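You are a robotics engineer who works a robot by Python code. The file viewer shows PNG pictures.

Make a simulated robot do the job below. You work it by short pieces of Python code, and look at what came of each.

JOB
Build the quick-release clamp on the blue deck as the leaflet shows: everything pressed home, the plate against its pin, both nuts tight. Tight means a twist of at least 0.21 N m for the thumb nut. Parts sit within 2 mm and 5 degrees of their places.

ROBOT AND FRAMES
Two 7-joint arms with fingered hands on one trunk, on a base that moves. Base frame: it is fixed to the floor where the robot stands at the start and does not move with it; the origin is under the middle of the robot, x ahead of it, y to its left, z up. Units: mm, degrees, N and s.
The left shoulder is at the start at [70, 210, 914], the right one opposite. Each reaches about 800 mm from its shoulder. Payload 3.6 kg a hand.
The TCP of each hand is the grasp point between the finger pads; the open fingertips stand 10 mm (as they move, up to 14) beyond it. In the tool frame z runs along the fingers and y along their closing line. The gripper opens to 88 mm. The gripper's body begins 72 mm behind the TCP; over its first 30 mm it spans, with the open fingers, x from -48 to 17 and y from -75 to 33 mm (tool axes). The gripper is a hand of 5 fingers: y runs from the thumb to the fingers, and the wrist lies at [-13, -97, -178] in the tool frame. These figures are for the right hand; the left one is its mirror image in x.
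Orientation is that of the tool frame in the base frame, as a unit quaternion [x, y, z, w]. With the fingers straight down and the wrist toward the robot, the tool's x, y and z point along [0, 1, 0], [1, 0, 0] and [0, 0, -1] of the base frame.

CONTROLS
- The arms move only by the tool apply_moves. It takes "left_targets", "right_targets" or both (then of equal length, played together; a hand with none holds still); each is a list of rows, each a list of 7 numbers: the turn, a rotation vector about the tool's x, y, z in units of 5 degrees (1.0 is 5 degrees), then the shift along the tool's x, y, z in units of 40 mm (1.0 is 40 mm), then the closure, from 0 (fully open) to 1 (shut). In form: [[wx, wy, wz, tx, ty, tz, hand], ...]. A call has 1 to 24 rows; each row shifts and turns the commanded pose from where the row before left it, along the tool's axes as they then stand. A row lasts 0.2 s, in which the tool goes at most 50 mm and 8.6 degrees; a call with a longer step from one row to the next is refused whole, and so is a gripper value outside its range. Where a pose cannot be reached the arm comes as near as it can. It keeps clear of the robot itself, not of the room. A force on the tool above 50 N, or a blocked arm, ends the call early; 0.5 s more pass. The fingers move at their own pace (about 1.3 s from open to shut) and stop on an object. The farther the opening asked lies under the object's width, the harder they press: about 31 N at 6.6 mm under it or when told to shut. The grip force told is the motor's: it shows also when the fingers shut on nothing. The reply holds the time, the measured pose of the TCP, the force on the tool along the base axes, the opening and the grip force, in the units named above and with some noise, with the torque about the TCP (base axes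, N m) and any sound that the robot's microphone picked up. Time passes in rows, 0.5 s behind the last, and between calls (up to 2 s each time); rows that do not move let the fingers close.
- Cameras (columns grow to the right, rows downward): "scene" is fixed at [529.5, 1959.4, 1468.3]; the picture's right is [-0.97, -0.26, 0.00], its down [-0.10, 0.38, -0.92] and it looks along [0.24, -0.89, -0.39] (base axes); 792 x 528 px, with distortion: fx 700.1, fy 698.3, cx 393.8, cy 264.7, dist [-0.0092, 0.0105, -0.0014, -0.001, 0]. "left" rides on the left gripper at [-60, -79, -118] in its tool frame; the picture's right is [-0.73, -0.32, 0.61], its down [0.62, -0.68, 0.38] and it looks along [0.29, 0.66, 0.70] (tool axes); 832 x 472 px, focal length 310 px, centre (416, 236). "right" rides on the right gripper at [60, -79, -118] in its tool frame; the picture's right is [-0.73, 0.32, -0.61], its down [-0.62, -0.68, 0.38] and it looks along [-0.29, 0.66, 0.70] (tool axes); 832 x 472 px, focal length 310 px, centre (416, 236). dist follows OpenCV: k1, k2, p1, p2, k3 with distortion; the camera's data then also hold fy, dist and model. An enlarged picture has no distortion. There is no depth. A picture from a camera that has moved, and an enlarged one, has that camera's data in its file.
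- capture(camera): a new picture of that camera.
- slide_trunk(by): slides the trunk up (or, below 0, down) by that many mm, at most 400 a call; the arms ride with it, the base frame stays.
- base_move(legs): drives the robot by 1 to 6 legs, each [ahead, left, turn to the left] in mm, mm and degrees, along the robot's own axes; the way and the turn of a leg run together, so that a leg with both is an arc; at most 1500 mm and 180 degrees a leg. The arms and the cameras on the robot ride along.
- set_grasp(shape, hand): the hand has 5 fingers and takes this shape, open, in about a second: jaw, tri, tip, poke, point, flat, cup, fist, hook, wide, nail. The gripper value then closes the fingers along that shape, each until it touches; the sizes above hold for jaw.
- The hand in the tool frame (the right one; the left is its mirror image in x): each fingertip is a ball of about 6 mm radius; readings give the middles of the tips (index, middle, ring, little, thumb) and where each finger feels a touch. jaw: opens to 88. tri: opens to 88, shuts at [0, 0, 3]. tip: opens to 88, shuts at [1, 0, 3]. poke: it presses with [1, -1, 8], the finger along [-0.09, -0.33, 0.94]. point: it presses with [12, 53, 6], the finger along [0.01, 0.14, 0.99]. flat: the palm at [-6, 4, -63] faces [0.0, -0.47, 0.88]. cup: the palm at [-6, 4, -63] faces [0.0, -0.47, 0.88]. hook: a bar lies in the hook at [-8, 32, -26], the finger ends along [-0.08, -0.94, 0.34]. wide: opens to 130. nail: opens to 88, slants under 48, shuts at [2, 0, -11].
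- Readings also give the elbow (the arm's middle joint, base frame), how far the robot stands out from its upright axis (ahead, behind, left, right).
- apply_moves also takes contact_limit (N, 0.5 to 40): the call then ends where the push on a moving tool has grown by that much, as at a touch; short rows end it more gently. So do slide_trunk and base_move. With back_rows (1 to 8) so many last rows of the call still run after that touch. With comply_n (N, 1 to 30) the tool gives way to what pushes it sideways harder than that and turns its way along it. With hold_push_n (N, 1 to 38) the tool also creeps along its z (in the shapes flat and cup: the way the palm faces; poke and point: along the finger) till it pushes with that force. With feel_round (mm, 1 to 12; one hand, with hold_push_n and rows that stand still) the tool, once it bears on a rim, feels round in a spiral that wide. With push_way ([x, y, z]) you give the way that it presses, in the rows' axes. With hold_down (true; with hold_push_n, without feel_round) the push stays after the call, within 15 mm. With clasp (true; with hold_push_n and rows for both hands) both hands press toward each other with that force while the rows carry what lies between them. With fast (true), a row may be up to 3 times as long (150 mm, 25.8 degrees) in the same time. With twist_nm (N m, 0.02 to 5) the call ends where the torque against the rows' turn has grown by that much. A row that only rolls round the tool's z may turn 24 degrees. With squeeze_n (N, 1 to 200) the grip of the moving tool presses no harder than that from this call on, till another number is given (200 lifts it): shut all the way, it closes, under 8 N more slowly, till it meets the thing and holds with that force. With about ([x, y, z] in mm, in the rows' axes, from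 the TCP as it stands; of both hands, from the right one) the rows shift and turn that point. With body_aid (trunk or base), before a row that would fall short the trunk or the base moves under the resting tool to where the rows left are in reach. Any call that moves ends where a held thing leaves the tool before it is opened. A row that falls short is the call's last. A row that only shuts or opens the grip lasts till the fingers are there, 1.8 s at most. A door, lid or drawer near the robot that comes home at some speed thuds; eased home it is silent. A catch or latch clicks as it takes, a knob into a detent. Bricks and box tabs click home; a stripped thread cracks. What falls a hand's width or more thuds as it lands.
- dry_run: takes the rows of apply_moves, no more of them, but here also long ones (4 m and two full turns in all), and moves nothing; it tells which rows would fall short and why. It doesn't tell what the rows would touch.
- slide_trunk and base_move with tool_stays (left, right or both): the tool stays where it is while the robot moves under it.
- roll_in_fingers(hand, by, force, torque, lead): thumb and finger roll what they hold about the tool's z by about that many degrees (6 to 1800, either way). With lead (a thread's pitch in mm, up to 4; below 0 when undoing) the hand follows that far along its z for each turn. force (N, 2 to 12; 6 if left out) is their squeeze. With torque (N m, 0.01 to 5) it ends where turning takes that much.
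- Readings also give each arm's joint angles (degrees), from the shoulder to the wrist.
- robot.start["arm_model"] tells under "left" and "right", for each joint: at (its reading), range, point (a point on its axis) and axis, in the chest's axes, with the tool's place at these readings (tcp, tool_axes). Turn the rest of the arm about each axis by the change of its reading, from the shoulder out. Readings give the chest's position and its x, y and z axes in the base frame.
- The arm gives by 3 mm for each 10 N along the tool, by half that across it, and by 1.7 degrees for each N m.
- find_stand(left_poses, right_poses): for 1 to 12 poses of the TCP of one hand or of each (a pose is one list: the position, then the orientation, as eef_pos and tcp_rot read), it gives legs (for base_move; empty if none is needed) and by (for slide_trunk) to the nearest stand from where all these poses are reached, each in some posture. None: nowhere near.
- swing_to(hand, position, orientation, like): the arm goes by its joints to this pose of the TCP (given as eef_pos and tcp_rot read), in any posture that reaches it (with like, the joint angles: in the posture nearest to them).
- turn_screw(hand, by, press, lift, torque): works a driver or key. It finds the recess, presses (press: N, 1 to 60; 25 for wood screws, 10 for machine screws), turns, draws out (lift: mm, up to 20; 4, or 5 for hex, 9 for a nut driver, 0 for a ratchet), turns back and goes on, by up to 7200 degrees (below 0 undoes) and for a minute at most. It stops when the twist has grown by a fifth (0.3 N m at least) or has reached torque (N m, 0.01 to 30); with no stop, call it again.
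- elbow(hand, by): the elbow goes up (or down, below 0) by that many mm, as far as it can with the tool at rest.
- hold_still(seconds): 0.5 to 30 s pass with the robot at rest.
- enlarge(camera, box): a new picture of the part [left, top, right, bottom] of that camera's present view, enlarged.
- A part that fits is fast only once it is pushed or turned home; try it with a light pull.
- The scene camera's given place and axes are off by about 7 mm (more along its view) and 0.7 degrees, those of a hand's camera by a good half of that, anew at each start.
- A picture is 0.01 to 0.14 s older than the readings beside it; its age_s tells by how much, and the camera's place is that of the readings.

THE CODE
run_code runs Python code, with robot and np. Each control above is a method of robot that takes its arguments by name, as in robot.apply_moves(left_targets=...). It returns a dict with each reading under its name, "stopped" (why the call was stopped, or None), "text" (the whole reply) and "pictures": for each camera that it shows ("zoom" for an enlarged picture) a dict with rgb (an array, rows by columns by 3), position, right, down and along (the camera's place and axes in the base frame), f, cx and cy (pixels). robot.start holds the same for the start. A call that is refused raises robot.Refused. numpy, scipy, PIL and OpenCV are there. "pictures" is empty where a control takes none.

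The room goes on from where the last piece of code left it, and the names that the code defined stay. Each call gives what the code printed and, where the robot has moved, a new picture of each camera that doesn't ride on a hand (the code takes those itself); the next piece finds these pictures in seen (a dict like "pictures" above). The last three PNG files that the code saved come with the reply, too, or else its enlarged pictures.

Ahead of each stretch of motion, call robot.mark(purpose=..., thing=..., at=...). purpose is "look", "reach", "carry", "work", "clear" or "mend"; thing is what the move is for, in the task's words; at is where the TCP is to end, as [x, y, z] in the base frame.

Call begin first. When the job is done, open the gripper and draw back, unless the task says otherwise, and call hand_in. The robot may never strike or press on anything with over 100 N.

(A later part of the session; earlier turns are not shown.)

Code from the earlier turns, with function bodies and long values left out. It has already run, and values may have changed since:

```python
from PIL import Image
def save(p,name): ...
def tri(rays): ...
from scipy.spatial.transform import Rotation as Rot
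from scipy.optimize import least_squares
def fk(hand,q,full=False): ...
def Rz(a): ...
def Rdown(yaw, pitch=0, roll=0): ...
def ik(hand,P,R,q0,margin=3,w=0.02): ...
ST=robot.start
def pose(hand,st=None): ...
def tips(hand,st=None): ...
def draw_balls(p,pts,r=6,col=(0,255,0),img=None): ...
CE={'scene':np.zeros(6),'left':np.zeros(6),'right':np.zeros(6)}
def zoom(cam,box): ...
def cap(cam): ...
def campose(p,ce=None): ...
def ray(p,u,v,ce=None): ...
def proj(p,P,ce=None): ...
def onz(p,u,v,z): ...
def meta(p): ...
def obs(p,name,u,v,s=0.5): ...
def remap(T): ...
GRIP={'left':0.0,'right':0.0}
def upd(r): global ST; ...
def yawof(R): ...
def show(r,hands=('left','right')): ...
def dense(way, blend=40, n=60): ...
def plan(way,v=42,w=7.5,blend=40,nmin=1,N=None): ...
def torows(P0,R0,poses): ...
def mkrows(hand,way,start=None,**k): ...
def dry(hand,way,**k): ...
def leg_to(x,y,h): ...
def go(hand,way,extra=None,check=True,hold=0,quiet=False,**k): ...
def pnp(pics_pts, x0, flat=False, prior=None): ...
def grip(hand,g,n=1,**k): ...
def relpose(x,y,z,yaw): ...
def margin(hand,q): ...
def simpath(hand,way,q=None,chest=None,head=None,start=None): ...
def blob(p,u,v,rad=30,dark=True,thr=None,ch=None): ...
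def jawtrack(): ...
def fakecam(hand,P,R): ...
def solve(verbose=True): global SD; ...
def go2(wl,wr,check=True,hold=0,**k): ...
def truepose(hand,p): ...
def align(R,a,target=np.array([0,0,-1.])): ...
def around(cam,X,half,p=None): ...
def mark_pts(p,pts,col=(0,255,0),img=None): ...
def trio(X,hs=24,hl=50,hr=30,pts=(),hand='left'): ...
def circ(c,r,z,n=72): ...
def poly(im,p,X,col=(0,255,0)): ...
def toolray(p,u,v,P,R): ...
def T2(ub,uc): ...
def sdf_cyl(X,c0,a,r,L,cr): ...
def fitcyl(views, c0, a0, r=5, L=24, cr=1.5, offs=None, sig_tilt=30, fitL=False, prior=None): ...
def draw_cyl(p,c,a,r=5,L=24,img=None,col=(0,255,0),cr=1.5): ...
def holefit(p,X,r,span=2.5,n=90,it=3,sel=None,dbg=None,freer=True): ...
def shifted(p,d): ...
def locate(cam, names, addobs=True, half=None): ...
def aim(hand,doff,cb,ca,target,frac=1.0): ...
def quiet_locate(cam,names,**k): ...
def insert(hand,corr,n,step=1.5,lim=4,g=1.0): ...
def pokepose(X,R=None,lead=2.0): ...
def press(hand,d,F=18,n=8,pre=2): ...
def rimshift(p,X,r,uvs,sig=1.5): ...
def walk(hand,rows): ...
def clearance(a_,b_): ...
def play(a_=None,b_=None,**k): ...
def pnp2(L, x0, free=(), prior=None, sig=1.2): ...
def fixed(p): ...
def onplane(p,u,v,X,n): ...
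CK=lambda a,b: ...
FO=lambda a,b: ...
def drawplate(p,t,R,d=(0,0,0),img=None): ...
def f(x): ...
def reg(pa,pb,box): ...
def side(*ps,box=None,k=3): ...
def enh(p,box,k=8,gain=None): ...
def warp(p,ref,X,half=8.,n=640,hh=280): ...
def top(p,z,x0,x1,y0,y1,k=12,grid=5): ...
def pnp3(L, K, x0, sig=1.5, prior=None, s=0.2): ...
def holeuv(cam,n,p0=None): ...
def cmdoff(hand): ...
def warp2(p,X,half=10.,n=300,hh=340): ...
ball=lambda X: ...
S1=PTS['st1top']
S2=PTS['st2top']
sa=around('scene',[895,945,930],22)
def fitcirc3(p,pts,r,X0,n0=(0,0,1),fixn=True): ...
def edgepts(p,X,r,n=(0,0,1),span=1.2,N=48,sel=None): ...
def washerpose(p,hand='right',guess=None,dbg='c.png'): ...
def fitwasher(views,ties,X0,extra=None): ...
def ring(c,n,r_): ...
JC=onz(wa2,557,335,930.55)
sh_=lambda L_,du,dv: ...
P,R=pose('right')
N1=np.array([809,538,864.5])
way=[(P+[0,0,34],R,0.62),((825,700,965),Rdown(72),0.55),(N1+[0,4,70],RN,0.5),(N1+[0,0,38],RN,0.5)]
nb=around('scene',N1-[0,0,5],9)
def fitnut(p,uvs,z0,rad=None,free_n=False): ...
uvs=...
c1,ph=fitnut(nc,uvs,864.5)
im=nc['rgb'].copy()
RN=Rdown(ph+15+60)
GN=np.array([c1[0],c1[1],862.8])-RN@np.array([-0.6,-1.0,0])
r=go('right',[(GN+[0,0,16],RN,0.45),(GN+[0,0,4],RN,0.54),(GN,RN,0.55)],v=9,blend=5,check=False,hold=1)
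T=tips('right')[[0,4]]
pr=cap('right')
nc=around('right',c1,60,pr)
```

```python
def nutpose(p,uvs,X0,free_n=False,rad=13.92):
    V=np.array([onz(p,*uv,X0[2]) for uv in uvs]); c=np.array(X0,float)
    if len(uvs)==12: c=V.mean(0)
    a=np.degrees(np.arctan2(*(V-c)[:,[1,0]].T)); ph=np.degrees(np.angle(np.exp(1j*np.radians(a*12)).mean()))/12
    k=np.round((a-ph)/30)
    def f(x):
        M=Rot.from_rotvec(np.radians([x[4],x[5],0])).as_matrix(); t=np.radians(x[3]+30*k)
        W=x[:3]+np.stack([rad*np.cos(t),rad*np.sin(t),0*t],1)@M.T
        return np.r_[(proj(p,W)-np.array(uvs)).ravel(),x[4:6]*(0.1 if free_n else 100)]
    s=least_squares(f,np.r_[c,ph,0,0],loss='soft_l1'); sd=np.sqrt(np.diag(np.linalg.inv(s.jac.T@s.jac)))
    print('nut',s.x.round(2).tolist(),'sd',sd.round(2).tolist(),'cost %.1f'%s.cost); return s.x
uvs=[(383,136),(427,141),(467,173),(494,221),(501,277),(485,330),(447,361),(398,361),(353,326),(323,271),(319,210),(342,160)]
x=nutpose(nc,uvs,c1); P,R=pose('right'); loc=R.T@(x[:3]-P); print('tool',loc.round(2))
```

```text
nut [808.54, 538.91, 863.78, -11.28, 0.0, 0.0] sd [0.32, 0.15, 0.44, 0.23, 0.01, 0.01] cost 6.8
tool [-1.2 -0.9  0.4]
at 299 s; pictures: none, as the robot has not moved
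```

```python
r=play(None,[[0,0,0,-0.5/40,0,1.4/40,0.6],[0,0,0,0,0,0,1.0]],squeeze_n=4); print(r['right_fingertips'])
nA=around('right',c1,60); save(nA,'b.png')
t=r.get('right_touch')
if t and sum(x is not None for x in t)>=2:
    robot.mark(purpose='carry',thing='first thumb nut',at=(S2+[0,0,12]).round(1).tolist())
    r=play(None,[[0,0,0,0,0,-s/40,1.0] for s in (3,7,8)]); print(r['right_fingertips'])
    nB=around('right',pose('right')[0],60); save(nB,'c.png')
```

```text
t 300.5 stopped: None
  right [808.3 541.  861.3] yaw 63.07 z [-0.004, -0.001, -1.0] F [0.0, 0.2, 0.9] T [0.0, 0.01, -0.02] gap 20.5 gf 3.8 q [97, 90, -126, 101, 125, -44, -75]
    right_touch : [[-0.7, 12.9, 4.0], None, None, None, [1.1, -12.9, 3.1]]
    right joints allow a turn about the tool's z of : [30.0, -90.0]
[[0.1, 17.2, 4.3], [-7.3, -2.8, -45.7], [-21.9, -5.9, -50.9], [-30.2, -5.2, -56.4], [0.5, -18.6, 3.1]]
t 301.6 stopped: None
  right [808.8 540.3 878.8] yaw 63.07 z [-0.004, -0.001, -1.0] F [-0.4, 0.0, -0.3] T [0.02, -0.02, 0.01] gap 20.1 gf 4.4 q [99, 92, -123, 102, 122, -47, -72]
    right_touch : [[-1.4, 12.9, 4.4], None, None, None, [0.3, -13.0, 3.1]]
    right joints allow a turn about the tool's z of : [30.0, -80.0]
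[[0.1, 17.2, 4.3], [-7.0, -3.0, -46.3], [-21.3, -5.1, -52.4], [-31.0, -4.7, -57.0], [0.5, -18.6, 3.1]]
at 302 s; pictures: scene, b.png, c.png
```

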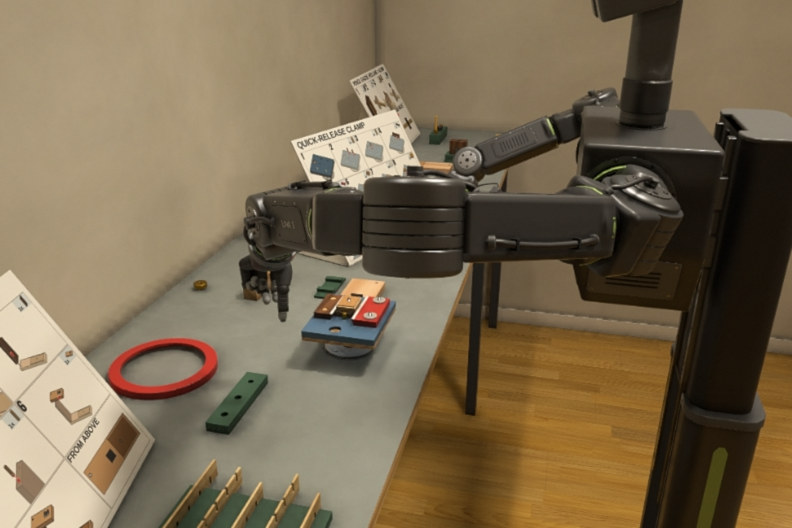

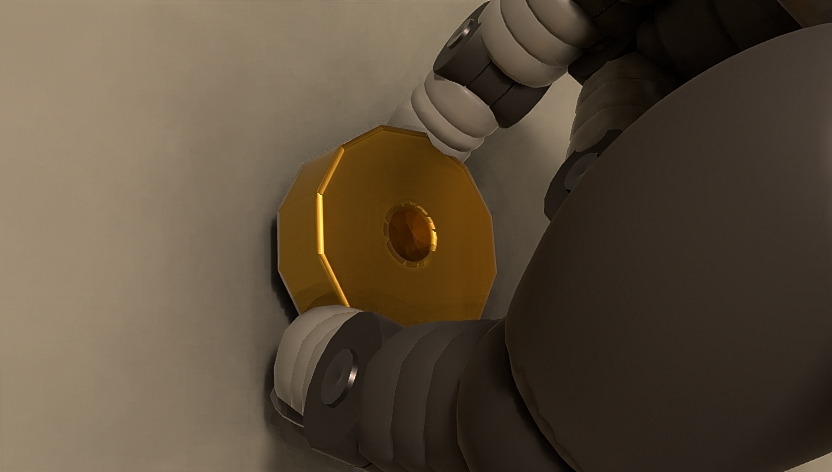

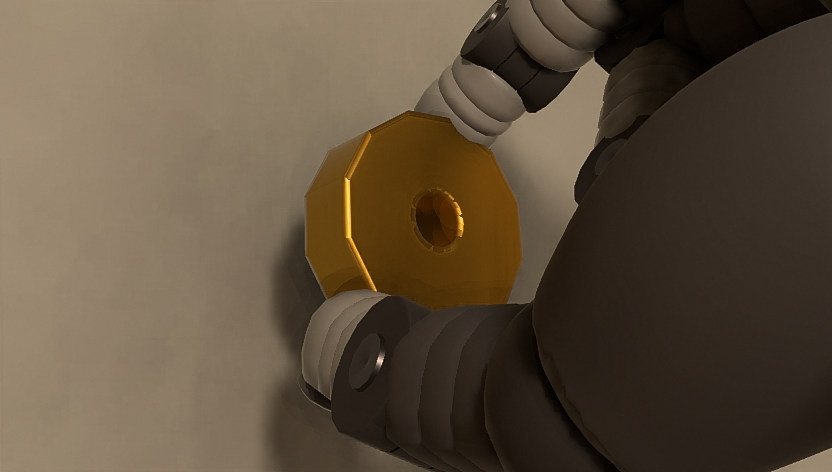

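```python
P,R=pose('right')
uvs=[(410,110),(369,132),(346,178),(347,237),(376,291),(517,201),(522,258)]
x=nutpose(nB,uvs,P+R@[-.8,-1,-1],free_n=True); NL=R.T@(x[:3]-P); print('tool',NL.round(2))
RS=Rdown(48)
PS=S2+[0,0,13+7]-RS@NL
way=[(P+[0,10,65],R),((835,790,978),Rdown(52)),(PS+[0,-8,16],RS),(PS,RS)]
r=go('right',way,v=34,blend=[25,40,10]); print(r['right_fingertips'])
pr=cap('right'); pl=cap('left'); X=S2+[0,0,8]
nc=around('right',X,62,pr); save(nc,'c.png')
nb=around('left',X,30,pl); save(nb,'b.png')
na=around('scene',X,14); save(na,'a.png')
```

```text
nut [797.45, 533.5, 898.83, 4.99, -12.87, 11.21] sd [1.05, 0.49, 1.41, 0.57, 0.92, 0.71] cost 62.9
tool [  7.1 -11.3 -20. ]
t 305.2 stopped: None
  right [860.3 914.1 943.4] yaw 48.42 z [0.005, 0.002, -1.0] F [-0.4, -0.7, 4.1] T [-0.04, 0.02, 0.0] gap 22.4 gf 4.1 q [91, 40, -106, 121, 54, -48, 49]
    right_touch : [[-1.5, 14.6, 2.8], None, None, None, [-1.1, -13.7, 1.4]]
    right joints allow a turn about the tool's z of : [160.0, -130.0]
[[0.4, 16.1, 3.3], [-7.0, -3.0, -46.3], [-21.3, -5.1, -52.4], [-31.0, -4.7, -57.0], [-1.5, -17.8, 2.6]]
at 305 s; pictures: scene, c.png, b.png, a.png
```

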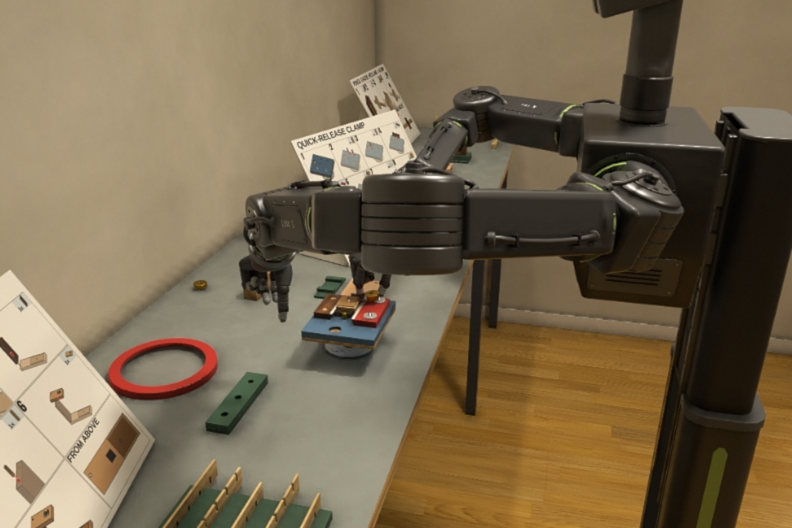

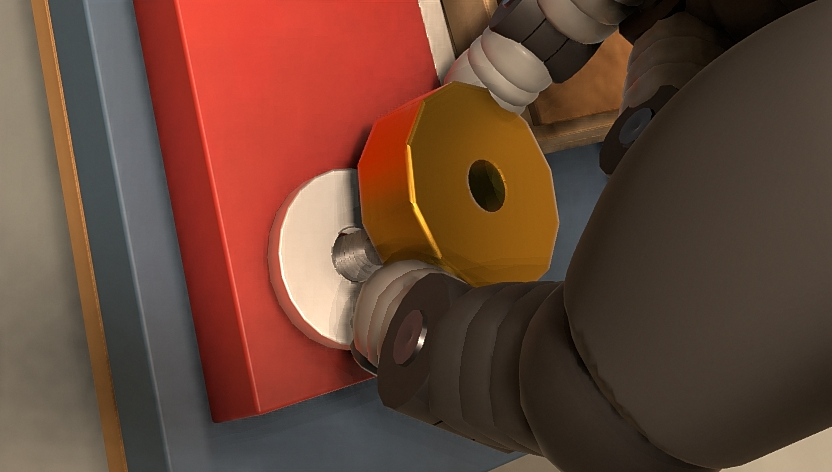

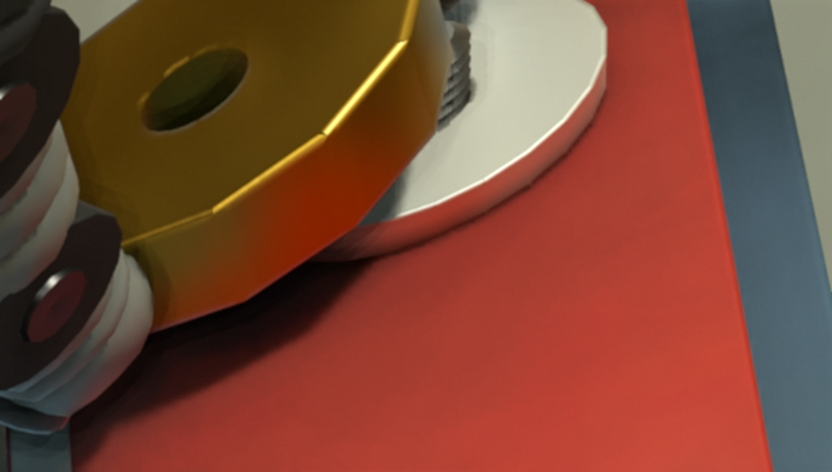

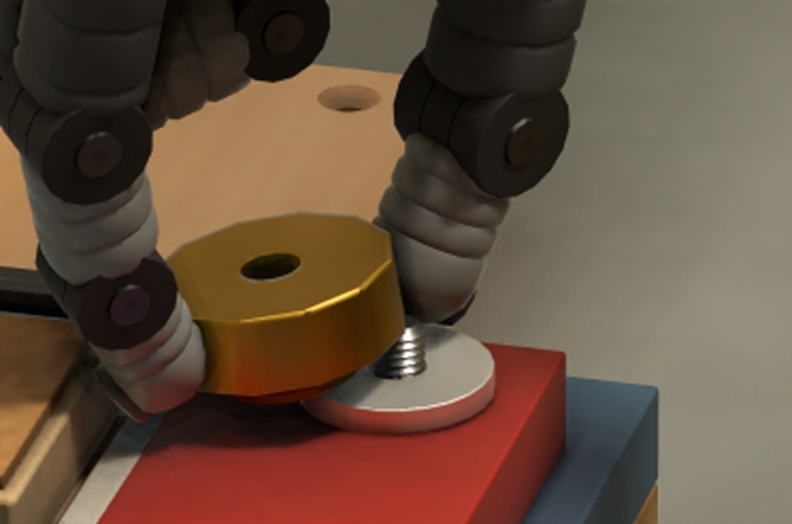

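```python
def nutfit(views,ties,x0,rad=13.92,sig=1.2,show=True):
    # views: (pic, [(u,v,level)...]) vertices of the head, level 0 top, -9 lower; 'c' centre of top
    cams=sorted({p['cam'] for p,*_ in views+ties}-{'scene'})
    def sh(x,p): return 0 if p['cam']=='scene' else x[6+3*cams.index(p['cam']):9+3*cams.index(p['cam'])]
    def verts(x,dz):
        M=Rot.from_rotvec(np.radians([x[4],x[5],0])).as_matrix(); t=np.radians(x[3]+30*np.arange(12))
        return x[:3]+np.stack([rad*np.cos(t),rad*np.sin(t),0*t+dz],1)@M.T
    def f(x):
        out=[]
        for p,pts in views:
            for u_,v_,l in pts:
                o,d=ray(p,u_,v_); o=o+sh(x,p)
                if l=='c': e=np.cross(x[:3]-o,d)
                else: E=np.cross(verts(x,l)-o,d); e=E[np.linalg.norm(E,axis=1).argmin()]
                out+=list(e/.15)
        for p,m,u_,v_ in ties:
            o,d=ray(p,u_,v_); out+=list(np.cross(np.array(m,float)-o-sh(x,p),d)/.15)
        return np.r_[out,x[6:]/sig,x[4:6]/20]
    best=None
    for ph in range(0,30,5):
        s=least_squares(f,np.r_[x0[:3],ph,x0[3:5] if len(x0)>3 else [0,0],np.zeros(3*len(cams))],loss='soft_l1')
        if best is None or s.cost<best.cost: best=s
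    s=best; sd=np.sqrt(np.diag(np.linalg.inv(s.jac.T@s.jac))); SH=dict(zip(cams,s.x[6:].reshape(-1,3)))
    n=Rot.from_rotvec(np.radians([s.x[4],s.x[5],0])).as_matrix()[:,2]
    print('top',s.x[:3].round(2).tolist(),'phase %.1f'%(s.x[3]%30),'tilt',s.x[4:6].round(1).tolist(),'sd',sd[:6].round(2).tolist(),{k:v.round(2).tolist() for k,v in SH.items()},'cost %.1f'%s.cost)
    if show:
        for p,_ in views:
            q=shifted(p,SH.get(p['cam'],0)); im=p['rgb'].copy()
            for dz in (0,-9): V=verts(s.x,dz); poly(im,q,np.r_[V,V[:1]])
            poly(im,q,ring(s.x[:3],n,3.2)); poly(im,q,ring(s.x[:3]-13*n,n,8.5),(255,0,255))
            for S in (S1,S2):
                for z_,r_ in ((939.5,2),(933.6,3)): poly(im,q,circ(S,r_,z_),(0,128,255))
            Image.fromarray(im).save({'scene':'a.png','left':'b.png','right':'c.png'}[p['cam']])
    return s.x[:3],n,s.x[3]%30,SH
views=[(na,[(271,266,'c'),(245,321,0),(309,310,0),(360,290,0),(392,260,0),(390,231,0),(351,214,0),(300,213,0),(255,397,-9),(318,386,-9)]),
       (nb,[(195,88,'c'),(212,212,0),(324,135,0),(404,42,0),(247,300,-9),(358,223,-9)]),
       (nc,[(487,185,'c'),(455,81,0),(424,100,0),(408,146,0),(414,206,0),(441,257,0),(552,171,0),(559,222,0),(549,269,0)])]
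ties=[(nc,JC,260,414),holeuv('left','bh',pl)]
c_,n_,ph,SH=nutfit(views,ties,[860,914,946,0,10])
P,R=pose('right'); print('tool',R.T@(c_-SH['right']-P),R.T@n_)
sp=around('scene',[895,945,930],22); print('plate shift',(reg(sa,sp,(380,130,430,185))*.148).round(2))
```

```text
bh (array([ 896.7, 1003.6,  918.9]), np.float64(10.27545737069782), 1.0, 90)
top [863.36, 911.75, 946.1] phase 3.8 tilt [-1.2, 9.5] sd [0.08, 0.17, 0.13, 0.25, 0.35, 0.32] {'left': [0.47, -1.1, -0.8], 'right': [0.17, -0.31, 0.1]} cost 20.7
tool [-3.5  0.4 -2.6] [-0.1  0.1 -1. ]
plate shift [-0.6 -0. ]
at 305 s; pictures: a.png, b.png, c.png
```

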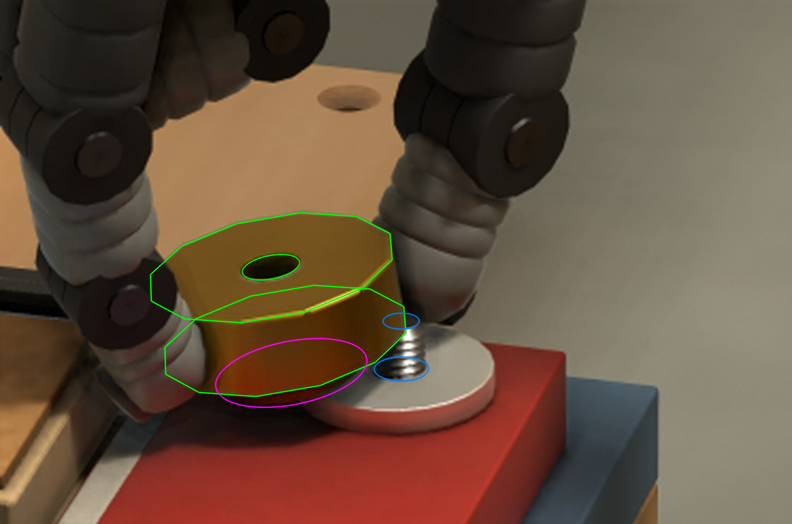

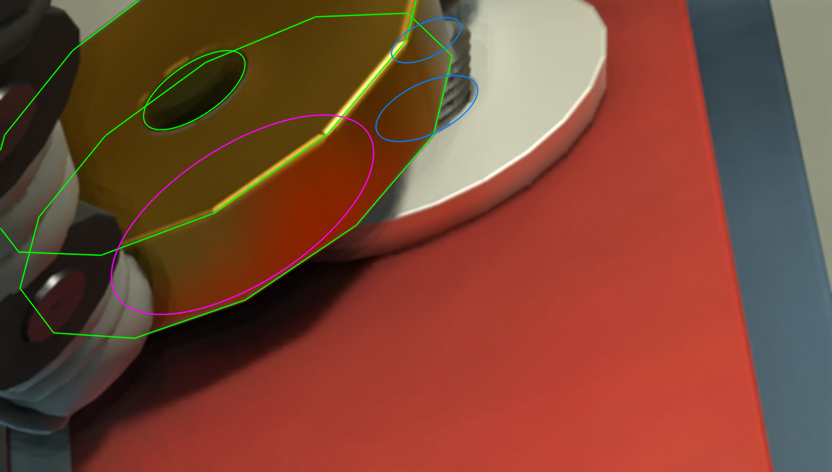

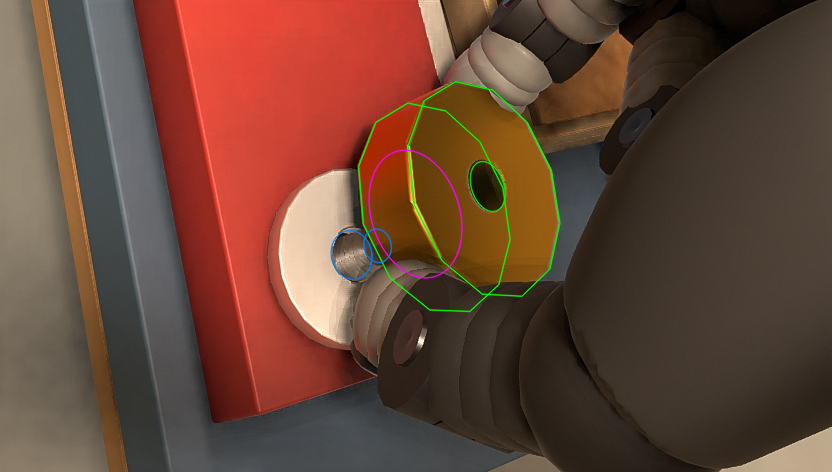

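```python
P,R=pose('right')
cb=c_-13*n_; d=np.array([850.5,938,931.9])-cb; print(d)
robot.mark(purpose='mend',thing='first thumb nut',at=(P+d).round(1).tolist())
r=go('right',[(P+[0,2,9],R),(P+[d[0],d[1],9],R),(P+d+[0,0,1.0],R)],v=10,blend=5,check=False,contact_limit=4)
print(r['right_fingertips'])
X=np.array([851,938,938.])
na=around('scene',X,16); save(na,'a.png'); nc=around('right',X,62); save(nc,'c.png')
```

```text
[-10.7  26.5  -1.4]
t 307.5 stopped: None
  right [851.1 940.8 942. ] yaw 48.53 z [0.004, 0.0, -1.0] F [0.1, 0.0, 1.2] T [-0.03, 0.01, 0.0] gap 19.9 gf 3.9 q [90, 35, -106, 121, 51, -51, 54]
    right_touch : [[-1.0, 12.1, 3.7], None, None, None, [0.3, -13.2, 3.3]]
    right joints allow a turn about the tool's z of : [160.0, -130.0]
[[0.4, 16.1, 3.3], [-7.0, -3.0, -46.3], [-21.3, -5.1, -52.4], [-31.0, -4.7, -57.0], [0.4, -19.4, 3.4]]
at 308 s; pictures: scene, a.png, c.png
```

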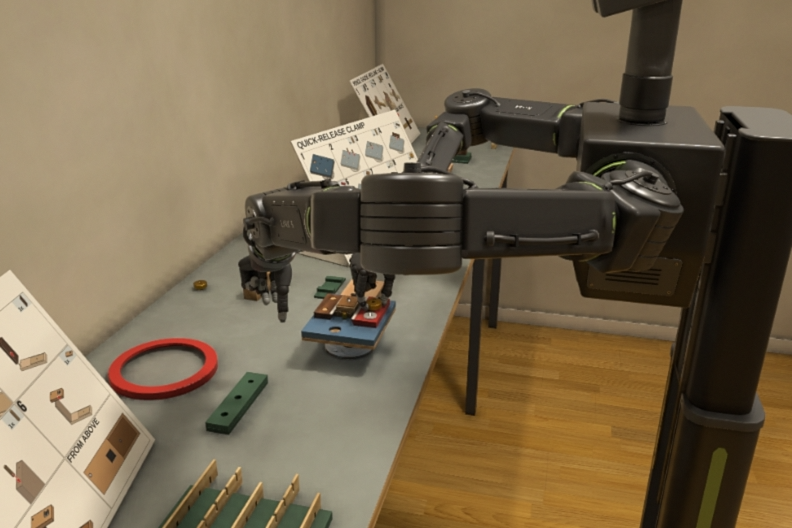

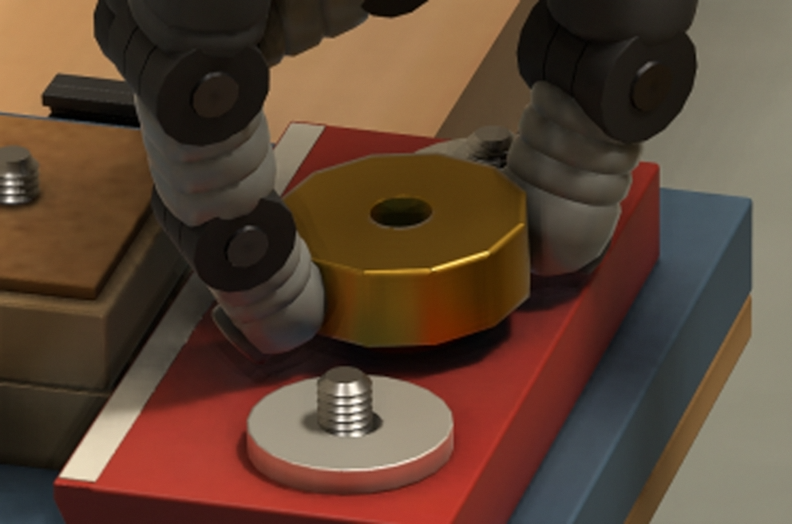

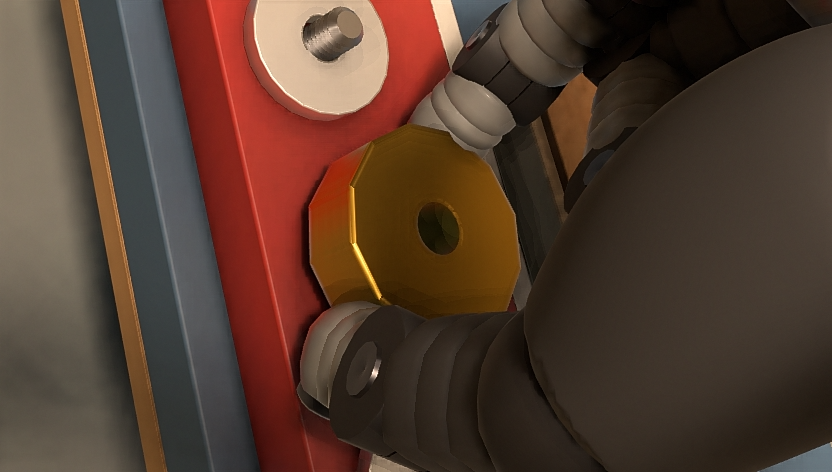

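```python
views=[(na,[(401,212,'c'),(363,272,0),(431,269,0),(490,253,0),(526,225,0),(526,194,0),(492,167,0),(434,153,0),(368,156,0),(311,174,0),(364,347,-9),(433,345,-9),(492,328,-9),(530,299,-9)]),
       (nc,[(439,227,'c'),(411,125,0),(372,142,0),(351,186,0),(353,244,0),(379,299,0),(491,168,0),(516,219,0),(521,271,0),(310,205,-9),(311,262,-9)])]
ties=[(nc,S1,348,24)]
c_,n_,ph,SH=nutfit(views,ties,[850,938,944,0,0])
P,R=pose('right'); NL=R.T@(c_-SH['right']-P); print('tool',NL,(R.T@n_).round(3))
x=nutfit([views[1]],[],[850,938,944,0,0],sig=.001,show=False); print(R.T@(x[0]-P))
```

```text
top [851.13, 938.19, 943.89] phase 0.1 tilt [-1.8, 1.9] sd [0.08, 0.18, 0.1, 0.25, 0.3, 0.32] {'right': [-0.2, 0.37, 1.41]} cost 20.7
tool [-2.2 -2.1 -0.5] [-0.  0. -1.]
top [851.4, 937.8, 942.4] phase 29.4 tilt [-2.6, 2.0] sd [0.52, 0.11, 0.65, 0.32, 0.65, 0.54] {'right': [0.0, 0.0, 0.0]} cost 4.5
[-2.2 -2.  -0.4]
at 308 s; pictures: a.png, c.png
```

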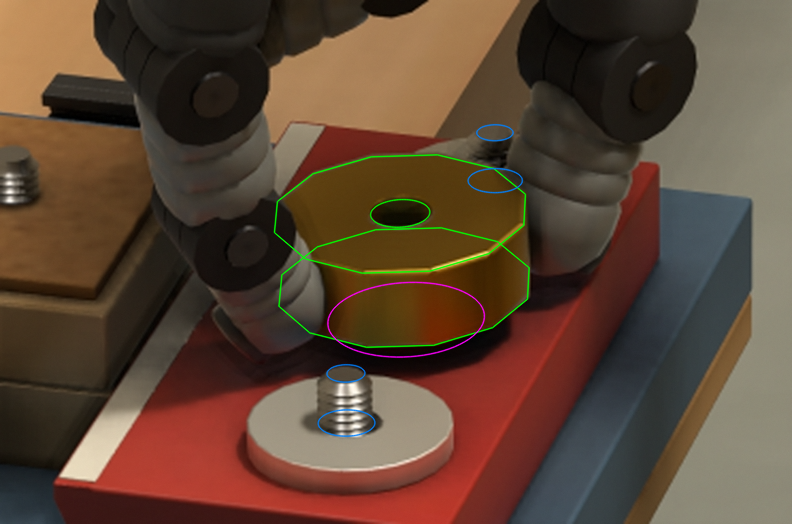

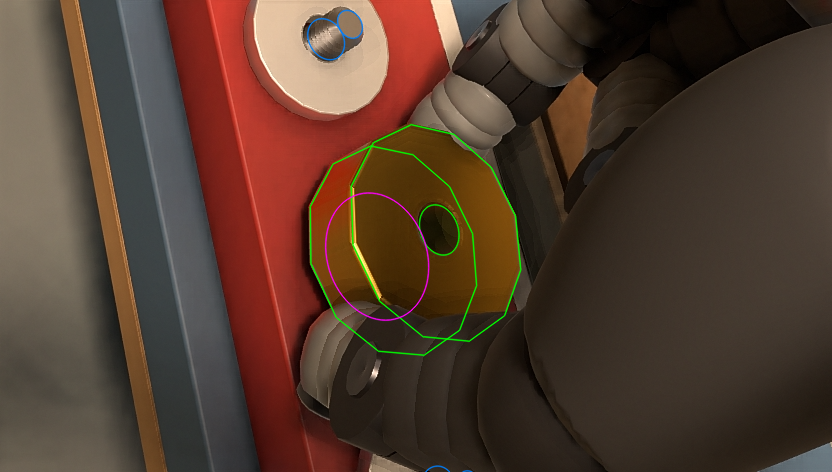

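```python
r=play(None,[[0,0,0,0,0,0,0.62]])
r=play(None,[[0,0,2.5/5,-1.7/40,-0.6/40,0.3/40,0.62],[0,0,0,0,0,0,0.62]])
na=around('scene',X,16); nc=around('right',X,62); save(na,'a.png'); save(nc,'c.png'); print(r['right_fingertips'])
```

```text
t 309.9 stopped: None
  right [851.4 938.8 941.1] yaw 48.53 z [0.004, 0.0, -1.0] F [-1.0, 0.7, -0.1] T [0.03, -0.01, 0.02] gap 31.5 gf 0.2 q [90, 36, -106, 121, 51, -51, 54]
    left_mean force : [-0.01, -0.08, 0.02]
    right_mean force : [0.11, 0.0, 0.42]
    right_touch : [[2.4, 24.8, 9.7], None, None, None, None]
    right joints allow a turn about the tool's z of : [160.0, -140.0]
t 310.7 stopped: None
  right [852.5 937.2 939.9] yaw 45.59 z [0.005, 0.002, -1.0] F [0.3, -0.6, 1.5] T [-0.02, 0.02, 0.0] gap 34.1 gf 0.2 q [89, 36, -105, 122, 49, -53, 58]
    right_touch : [None, None, None, None, [-2.2, -25.7, 10.8]]
    right joints allow a turn about the tool's z of : [150.0, -140.0]
[[-0.3, 21.9, 2.6], [-7.1, -3.4, -40.2], [-21.7, -6.4, -45.8], [-30.0, -6.6, -51.6], [0.3, -24.2, 2.3]]
at 311 s; pictures: scene, a.png, c.png
```

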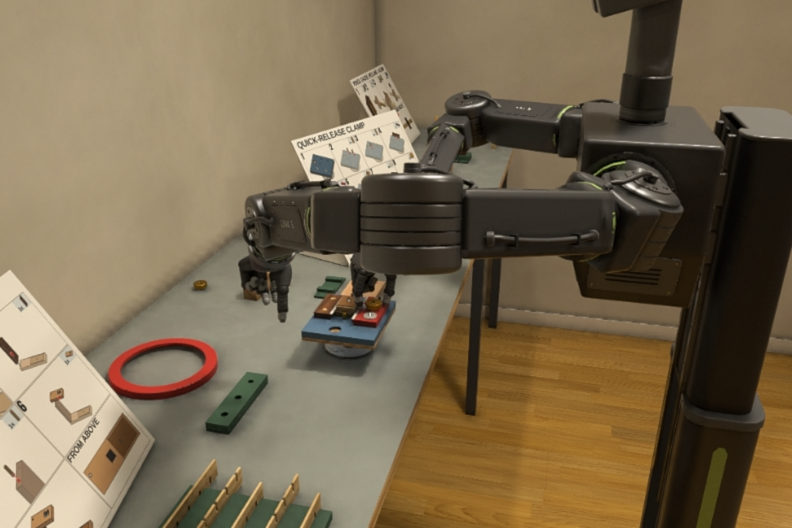

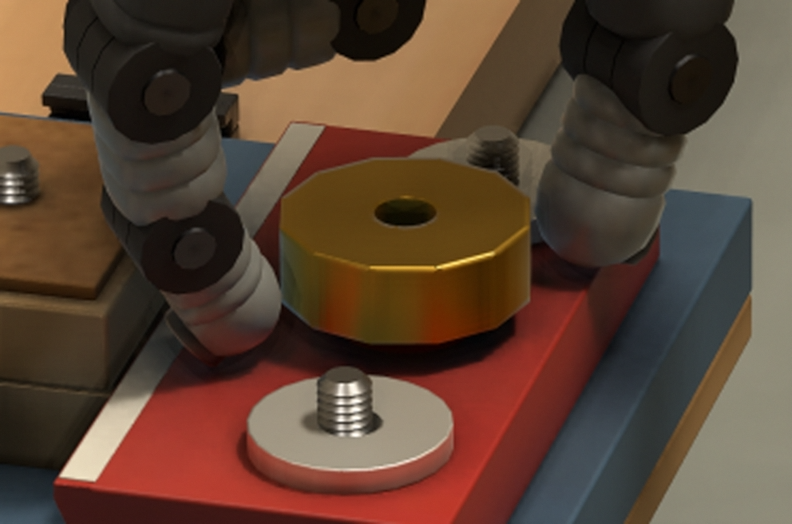

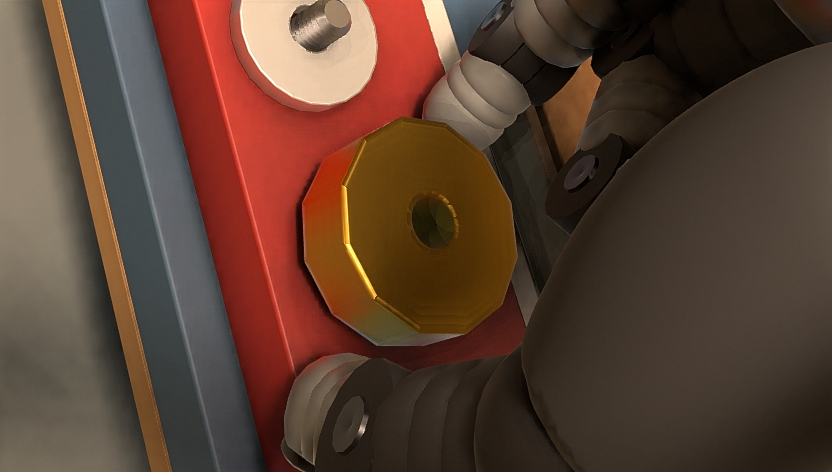

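```python
views=[(na,[(405,211,'c'),(369,268,0),(436,268,0),(495,254,0),(530,228,0),(530,198,0),(495,172,0),(437,157,0),(372,158,0),(315,175,0),(280,203,0),(281,232,0),(314,256,0),(370,344,-9),(437,344,-9),(495,329,-9),(530,303,-9)]),
       (nc,[(433,219,'c'),(403,117,0),(364,137,0),(343,185,0),(346,243,0),(374,298,0),(419,333,0),(467,334,0),(504,304,0),(518,254,0),(511,202,0),(484,153,0),(304,204,-9),(305,260,-9),(332,313,-9),(377,345,-9)])]
c_,n_,ph,SH=nutfit(views,[(nc,S1,336,13)],[850,938,944,0,0])
P,R=pose('right'); NL=R.T@(c_-SH['right']-P); print('tool',NL,(R.T@n_).round(3))
```

```text
top [850.76, 937.76, 943.63] phase 1.4 tilt [0.2, 0.4] sd [0.07, 0.18, 0.1, 0.19, 0.29, 0.27] {'right': [0.15, -1.15, 0.81]} cost 23.2
tool [ 2.5 -0.1 -2.9] [-0.  0. -1.]
at 311 s; pictures: a.png, c.png
```

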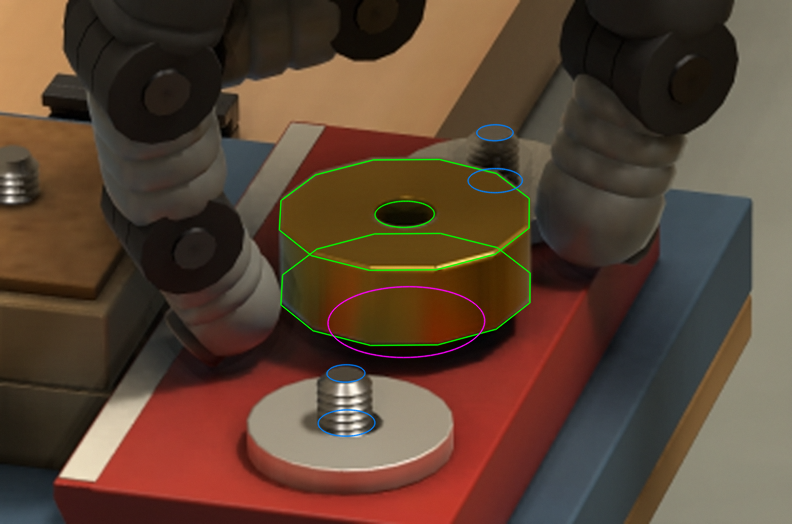

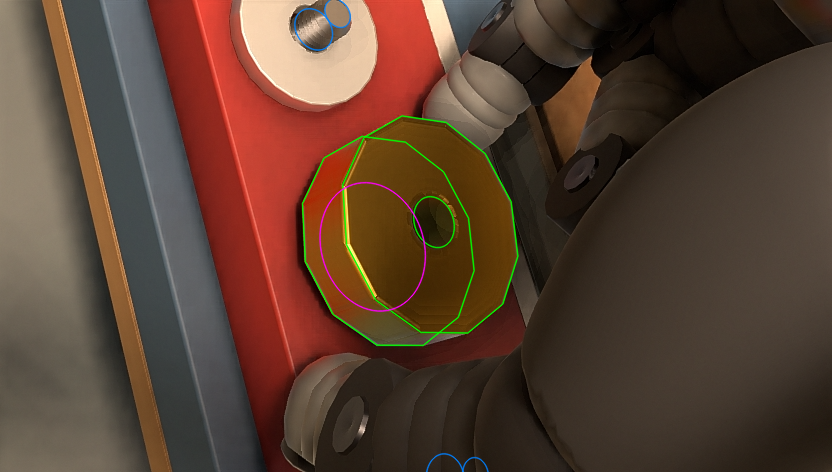

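```python
rr=robot.capture(camera='right'); print(rr.keys()); p_=rr['pictures']['right']; print({k:v for k,v in p_.items() if k!='rgb'})
s0=robot.start; 
for h in ('left','right'):
    p0=s0['pictures'][h]; P0,R0=pose(h,s0); C=np.array([p0['right'],p0['down'],p0['along']]).T
    print(h,R0.T@(np.array(p0['position'])-P0),(R0.T@C).T.round(4).tolist())
print(nc['position'],pr['position'],cap('right')['position'],cap('right')['position'])
print(CE)
```

```text
dict_keys(['stopped', 'text', 'taken', 'pictures'])
{'position': array([ 751.3,  922.5, 1055.6]), 'right': array([ 0.7, -0.3,  0.6]), 'down': array([-0. , -0.9, -0.4]), 'along': array([ 0.7,  0.3, -0.7]), 'f': 309.5, 'cx': 416.0, 'cy': 236.0, 'age_s': 0.033}
left [ -58.6  -79.8 -116.8] [[-0.7284, -0.3212, 0.6051], [0.6212, -0.6821, 0.3856], [0.2889, 0.6569, 0.6965]]
right [  61.7  -80.2 -117.9] [[-0.7259, 0.3224, -0.6077], [-0.6229, -0.6827, 0.3819], [-0.2917, 0.6557, 0.6964]]
[ 751.3  922.5 1055.6] [ 762.   893.7 1059.9] [ 751.3  922.5 1055.6] [ 751.3  922.5 1055.6]
{'scene': array([-0.5, -0.6, -0.5, -1.7, -8.4,  6.5]), 'left': array([-0.4,  0.4,  0.1, -1.3,  3.1,  8.3]), 'right': array([-0.2,  0.1,  0.2,  1.3, -5.2,  2.1])}
at 311 s; pictures: none, as the robot has not moved
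```

```python
CIN={}
for h in ('left','right'):
    p0=s0['pictures'][h]; P0,R0=pose(h,s0); CIN[h]=R0.T@np.array([p0['right'],p0['down'],p0['along']]).T
def toolof(p):
    h=p['cam']; R=np.array([p['right'],p['down'],p['along']]).T@CIN[h].T
    return np.array(p['position'])-R@np.array([60 if h=='right' else -60,-79,-118.]),R
Pt,Rt=toolof(nc); print(Pt,yawof(Rt),pose('right')[0])
print('nut in tool',Rt.T@(c_-SH['right']-Pt))
# fingertip balls as this camera sees them
im=draw_balls(nc,np.array(ST['right_fingertips'])[[0,4]]@Rt.T+Pt); 
poly(im,nc,np.array([[0,-30,3],[0,30,3]])@Rt.T+Pt,(255,0,0)); poly(im,nc,np.array([[0,-30,-1.3],[0,30,-1.3]])@Rt.T+Pt,(0,128,255)); Image.fromarray(im).save('c.png')
Pt2,Rt2=toolof(nA); x=nutfit([(nA,[(411,233,'c'),(382,125,0),(342,146,0),(320,193,0),(320,252,0),(494,215,0),(496,272,0)])],[],Pt2+[0,0,1],sig=.001,show=False); print('first grip',Rt2.T@(x[0]-Pt2))
```

```text
[849.9 937.5 938.1] 45.705407206444725 [852.5 937.2 939.9]
nut in tool [ 0.5  1.5 -4.7]
top [809.22, 540.99, 862.22] phase 16.2 tilt [-0.0, -0.6] sd [0.83, 0.4, 1.12, 0.43, 1.11, 1.01] {'right': [0.0, -0.0, 0.0]} cost 2.7
first grip [-2.5  1.6 -0.8]
at 311 s; pictures: c.png
```

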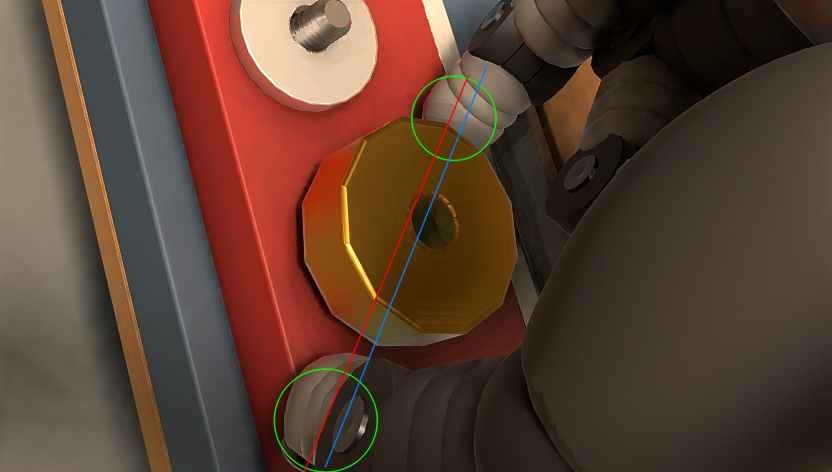

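```python
r=play(None,[[0,0,0,-0.3/40,0,-1.1/40,0.64],[0,0,0,0,0,0,1.0]],squeeze_n=4); print(r['right_fingertips'])
t=r.get('right_touch')
if t and sum(x is not None for x in t)>=2:
    robot.mark(purpose='carry',thing='first thumb nut',at=(S2+[0,0,12]).round(1).tolist())
    P,R=pose('right'); d=np.array([S2[0]+.1-c_[0],S2[1]-c_[1],939.5+3.5-930.6]); print(d)
    r=go('right',[(P+[0,0,d[2]+2],R),(P+d+[0,6,1.5],R),(P+d,R)],v=10,blend=5,check=False); print(r['right_fingertips'])
    pr=cap('right'); pl=cap('left'); X=S2+[0,0,7]
    nc=around('right',X,66,pr); save(nc,'c.png')
    nb=around('left',X+[0,0,2],34,pl); save(nb,'b.png')
    na=around('scene',X,14); save(na,'a.png')
```

```text
t 311.6 stopped: None
  right [852.6 937.5 940.2] yaw 45.69 z [0.003, 0.001, -1.0] F [-1.0, 0.0, -0.2] T [0.01, 0.01, 0.02] gap 27.2 gf 3.8 q [89, 36, -105, 122, 49, -53, 58]
    right_touch : [[0.5, 13.7, 3.3], None, None, None, [1.2, -11.5, 2.0]]
    right joints allow a turn about the tool's z of : [150.0, -140.0]
[[0.1, 17.9, 3.5], [-7.6, -3.0, -44.6], [-20.4, -6.1, -50.6], [-30.6, -7.4, -56.1], [0.2, -17.2, 2.1]]
[ -1.1 -29.9  12.4]
t 313.3 stopped: None
  right [850.  907.1 952.8] yaw 45.69 z [0.003, 0.001, -1.0] F [0.3, -1.0, -0.5] T [0.01, 0.01, 0.01] gap 27.0 gf 3.8 q [91, 42, -105, 125, 52, -52, 54]
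    right_touch : [[-0.8, 13.8, 3.1], None, None, None, [0.6, -11.9, 2.2]]
    right joints allow a turn about the tool's z of : [150.0, -140.0]
[[0.1, 17.9, 3.5], [-7.2, -2.1, -46.2], [-21.8, -4.3, -53.1], [-30.0, -4.9, -56.9], [0.2, -17.2, 2.1]]
at 313 s; pictures: scene, c.png, b.png, a.png
```

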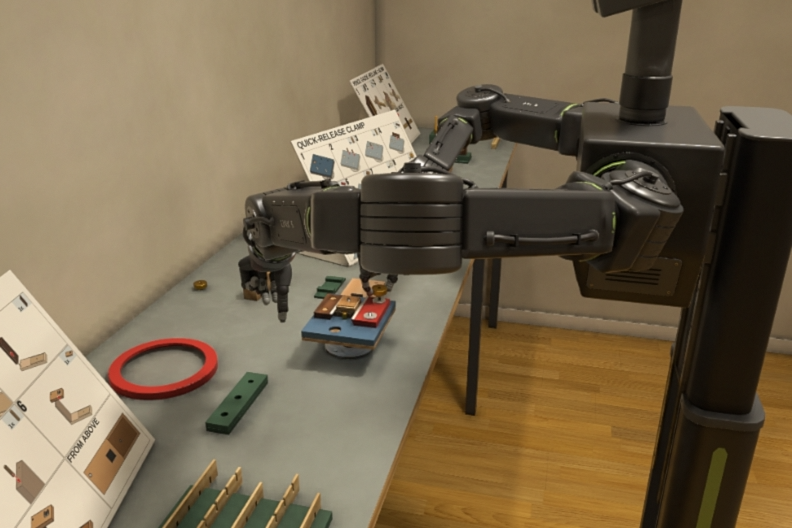

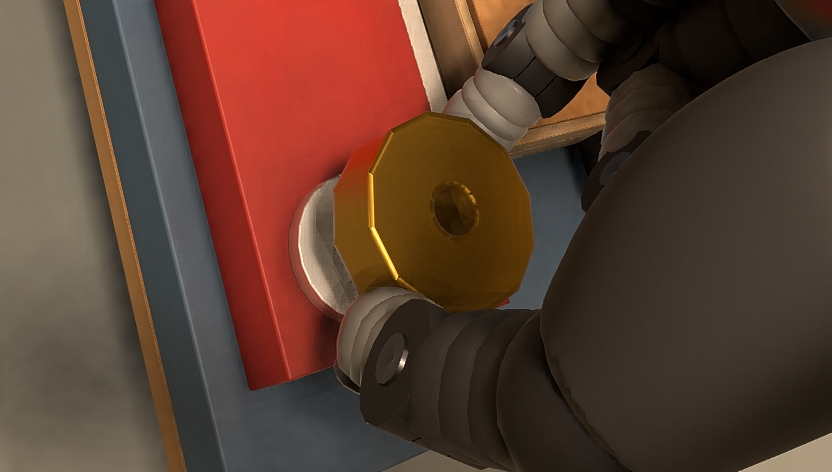

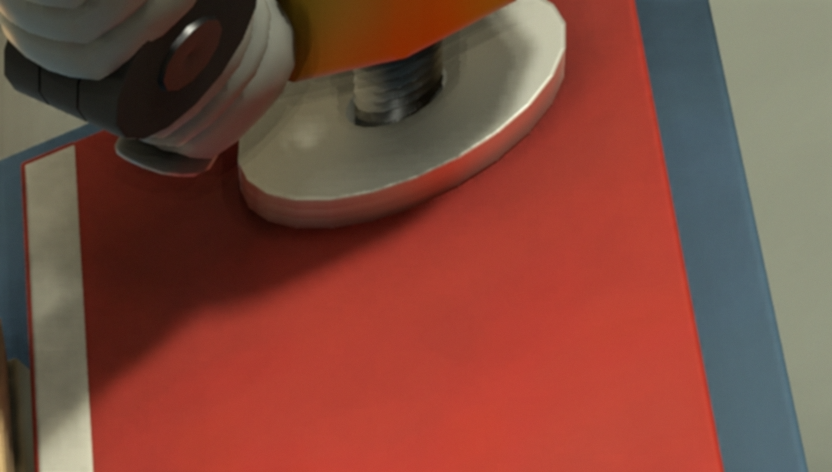

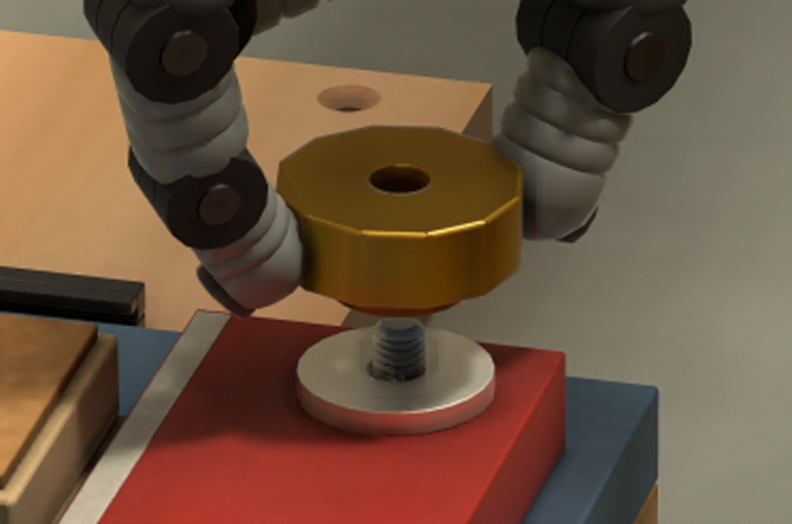

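```python
views=[(na,[(400,178.5,'c'),(361,232,0),(427,234,0),(485,220,0),(521,196,0),(522,166,0),(490,141,0),(435,127,0),(371,127,0),(314,140,0),(279,164,0),(363,306,-9),(428,308,-9),(486,294,-9),(521,268,-9)]),
       (nc,[(455,208,'c'),(428,112,0),(391,129,0),(370,172,0),(372,227,0),(398,279,0),(470,119,0),(507,149,0),(531,195,0),(535,245,0),(521,290,0),(334,190,-9),(335,243,-9)])]
ties=[(nc,JC,290,379)]
c_,n_,ph,SH=nutfit(views,ties,[850,908,956,0,0])
print('bottom - stud',(c_-13*n_-S2).round(2))
```

```text
top [849.81, 907.43, 956.52] phase 29.3 tilt [-0.6, -0.0] sd [0.07, 0.17, 0.1, 0.18, 0.28, 0.26] {'right': [-0.17, -1.67, 0.67]} cost 10.5
bottom - stud [ 0.2 -0.6  4. ]
at 313 s; pictures: a.png, c.png
```

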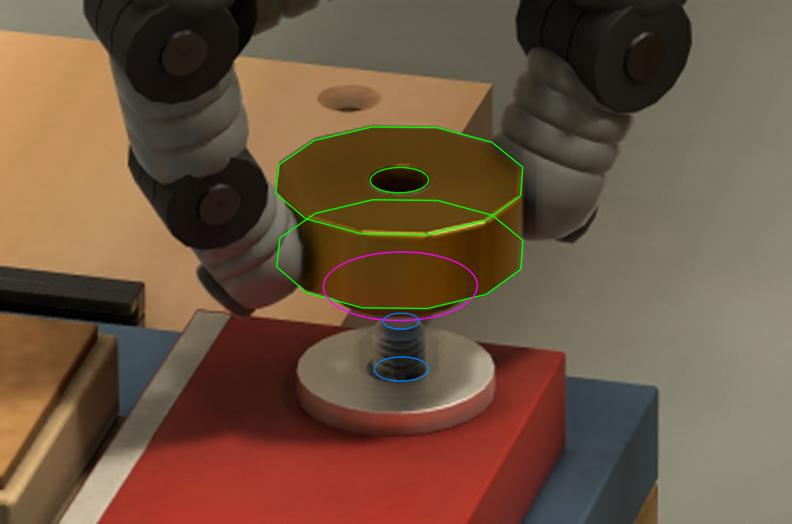

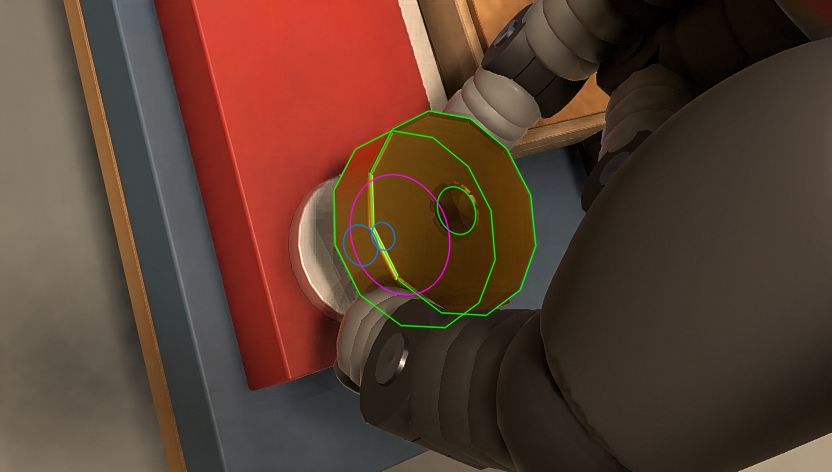

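```python
robot.mark(purpose='work',thing='screw on the first thumb nut',at=(S2+[0,0,5]).round(1).tolist())
P,R=pose('right')
st=[(-0.05,0.5,-1.5),(0,0,-1.3),(0,0,-1),(0,0,-.8),(0,0,-.8),(0,0,-.7),(0,0,-.7),(0,0,-.7)]
r=play(None,[[0,0,0,*(R.T@np.array(s)/40),1.0] for s in st],contact_limit=2.2); print(r['right_fingertips'])
pr=cap('right'); pl=cap('left')
nc=around('right',X,66,pr); save(nc,'c.png')
nb=around('left',X+[0,0,2],34,pl); save(nb,'b.png')
na2=around('scene',X,14); save(na2,'a.png')
print('nut moved',(reg(na,na2,(300,120,520,250))*.1).round(2))
```

```text
t 315.9 stopped: stopped in row 8 (right hand): the force on the tool changed by as much as was asked; the commanded pose now lies on the row's line, as far along as the tool got
  right [850.3 908.1 947.3] yaw 45.69 z [0.003, 0.001, -1.0] F [-2.0, 0.2, 0.7] T [-0.01, 0.02, -0.04] gap 27.0 gf 3.8 q [92, 41, -107, 125, 52, -51, 54]
    right_touch : [[-1.0, 12.3, 2.1], None, None, None, [-0.2, -13.2, 1.9]]
    right joints allow a turn about the tool's z of : [150.0, -150.0]
    stopped in row 8 (right hand) : the force on the tool changed by as much as was asked; the commanded pose now lies on the row's line, as far along as the tool got
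[[-0.6, 17.7, 1.9], [-7.2, -2.1, -46.2], [-21.8, -4.3, -53.1], [-30.0, -4.9, -56.9], [0.0, -18.2, 2.1]]
nut moved [0.1 0. ]
at 316 s; pictures: scene, c.png, b.png, a.png
```

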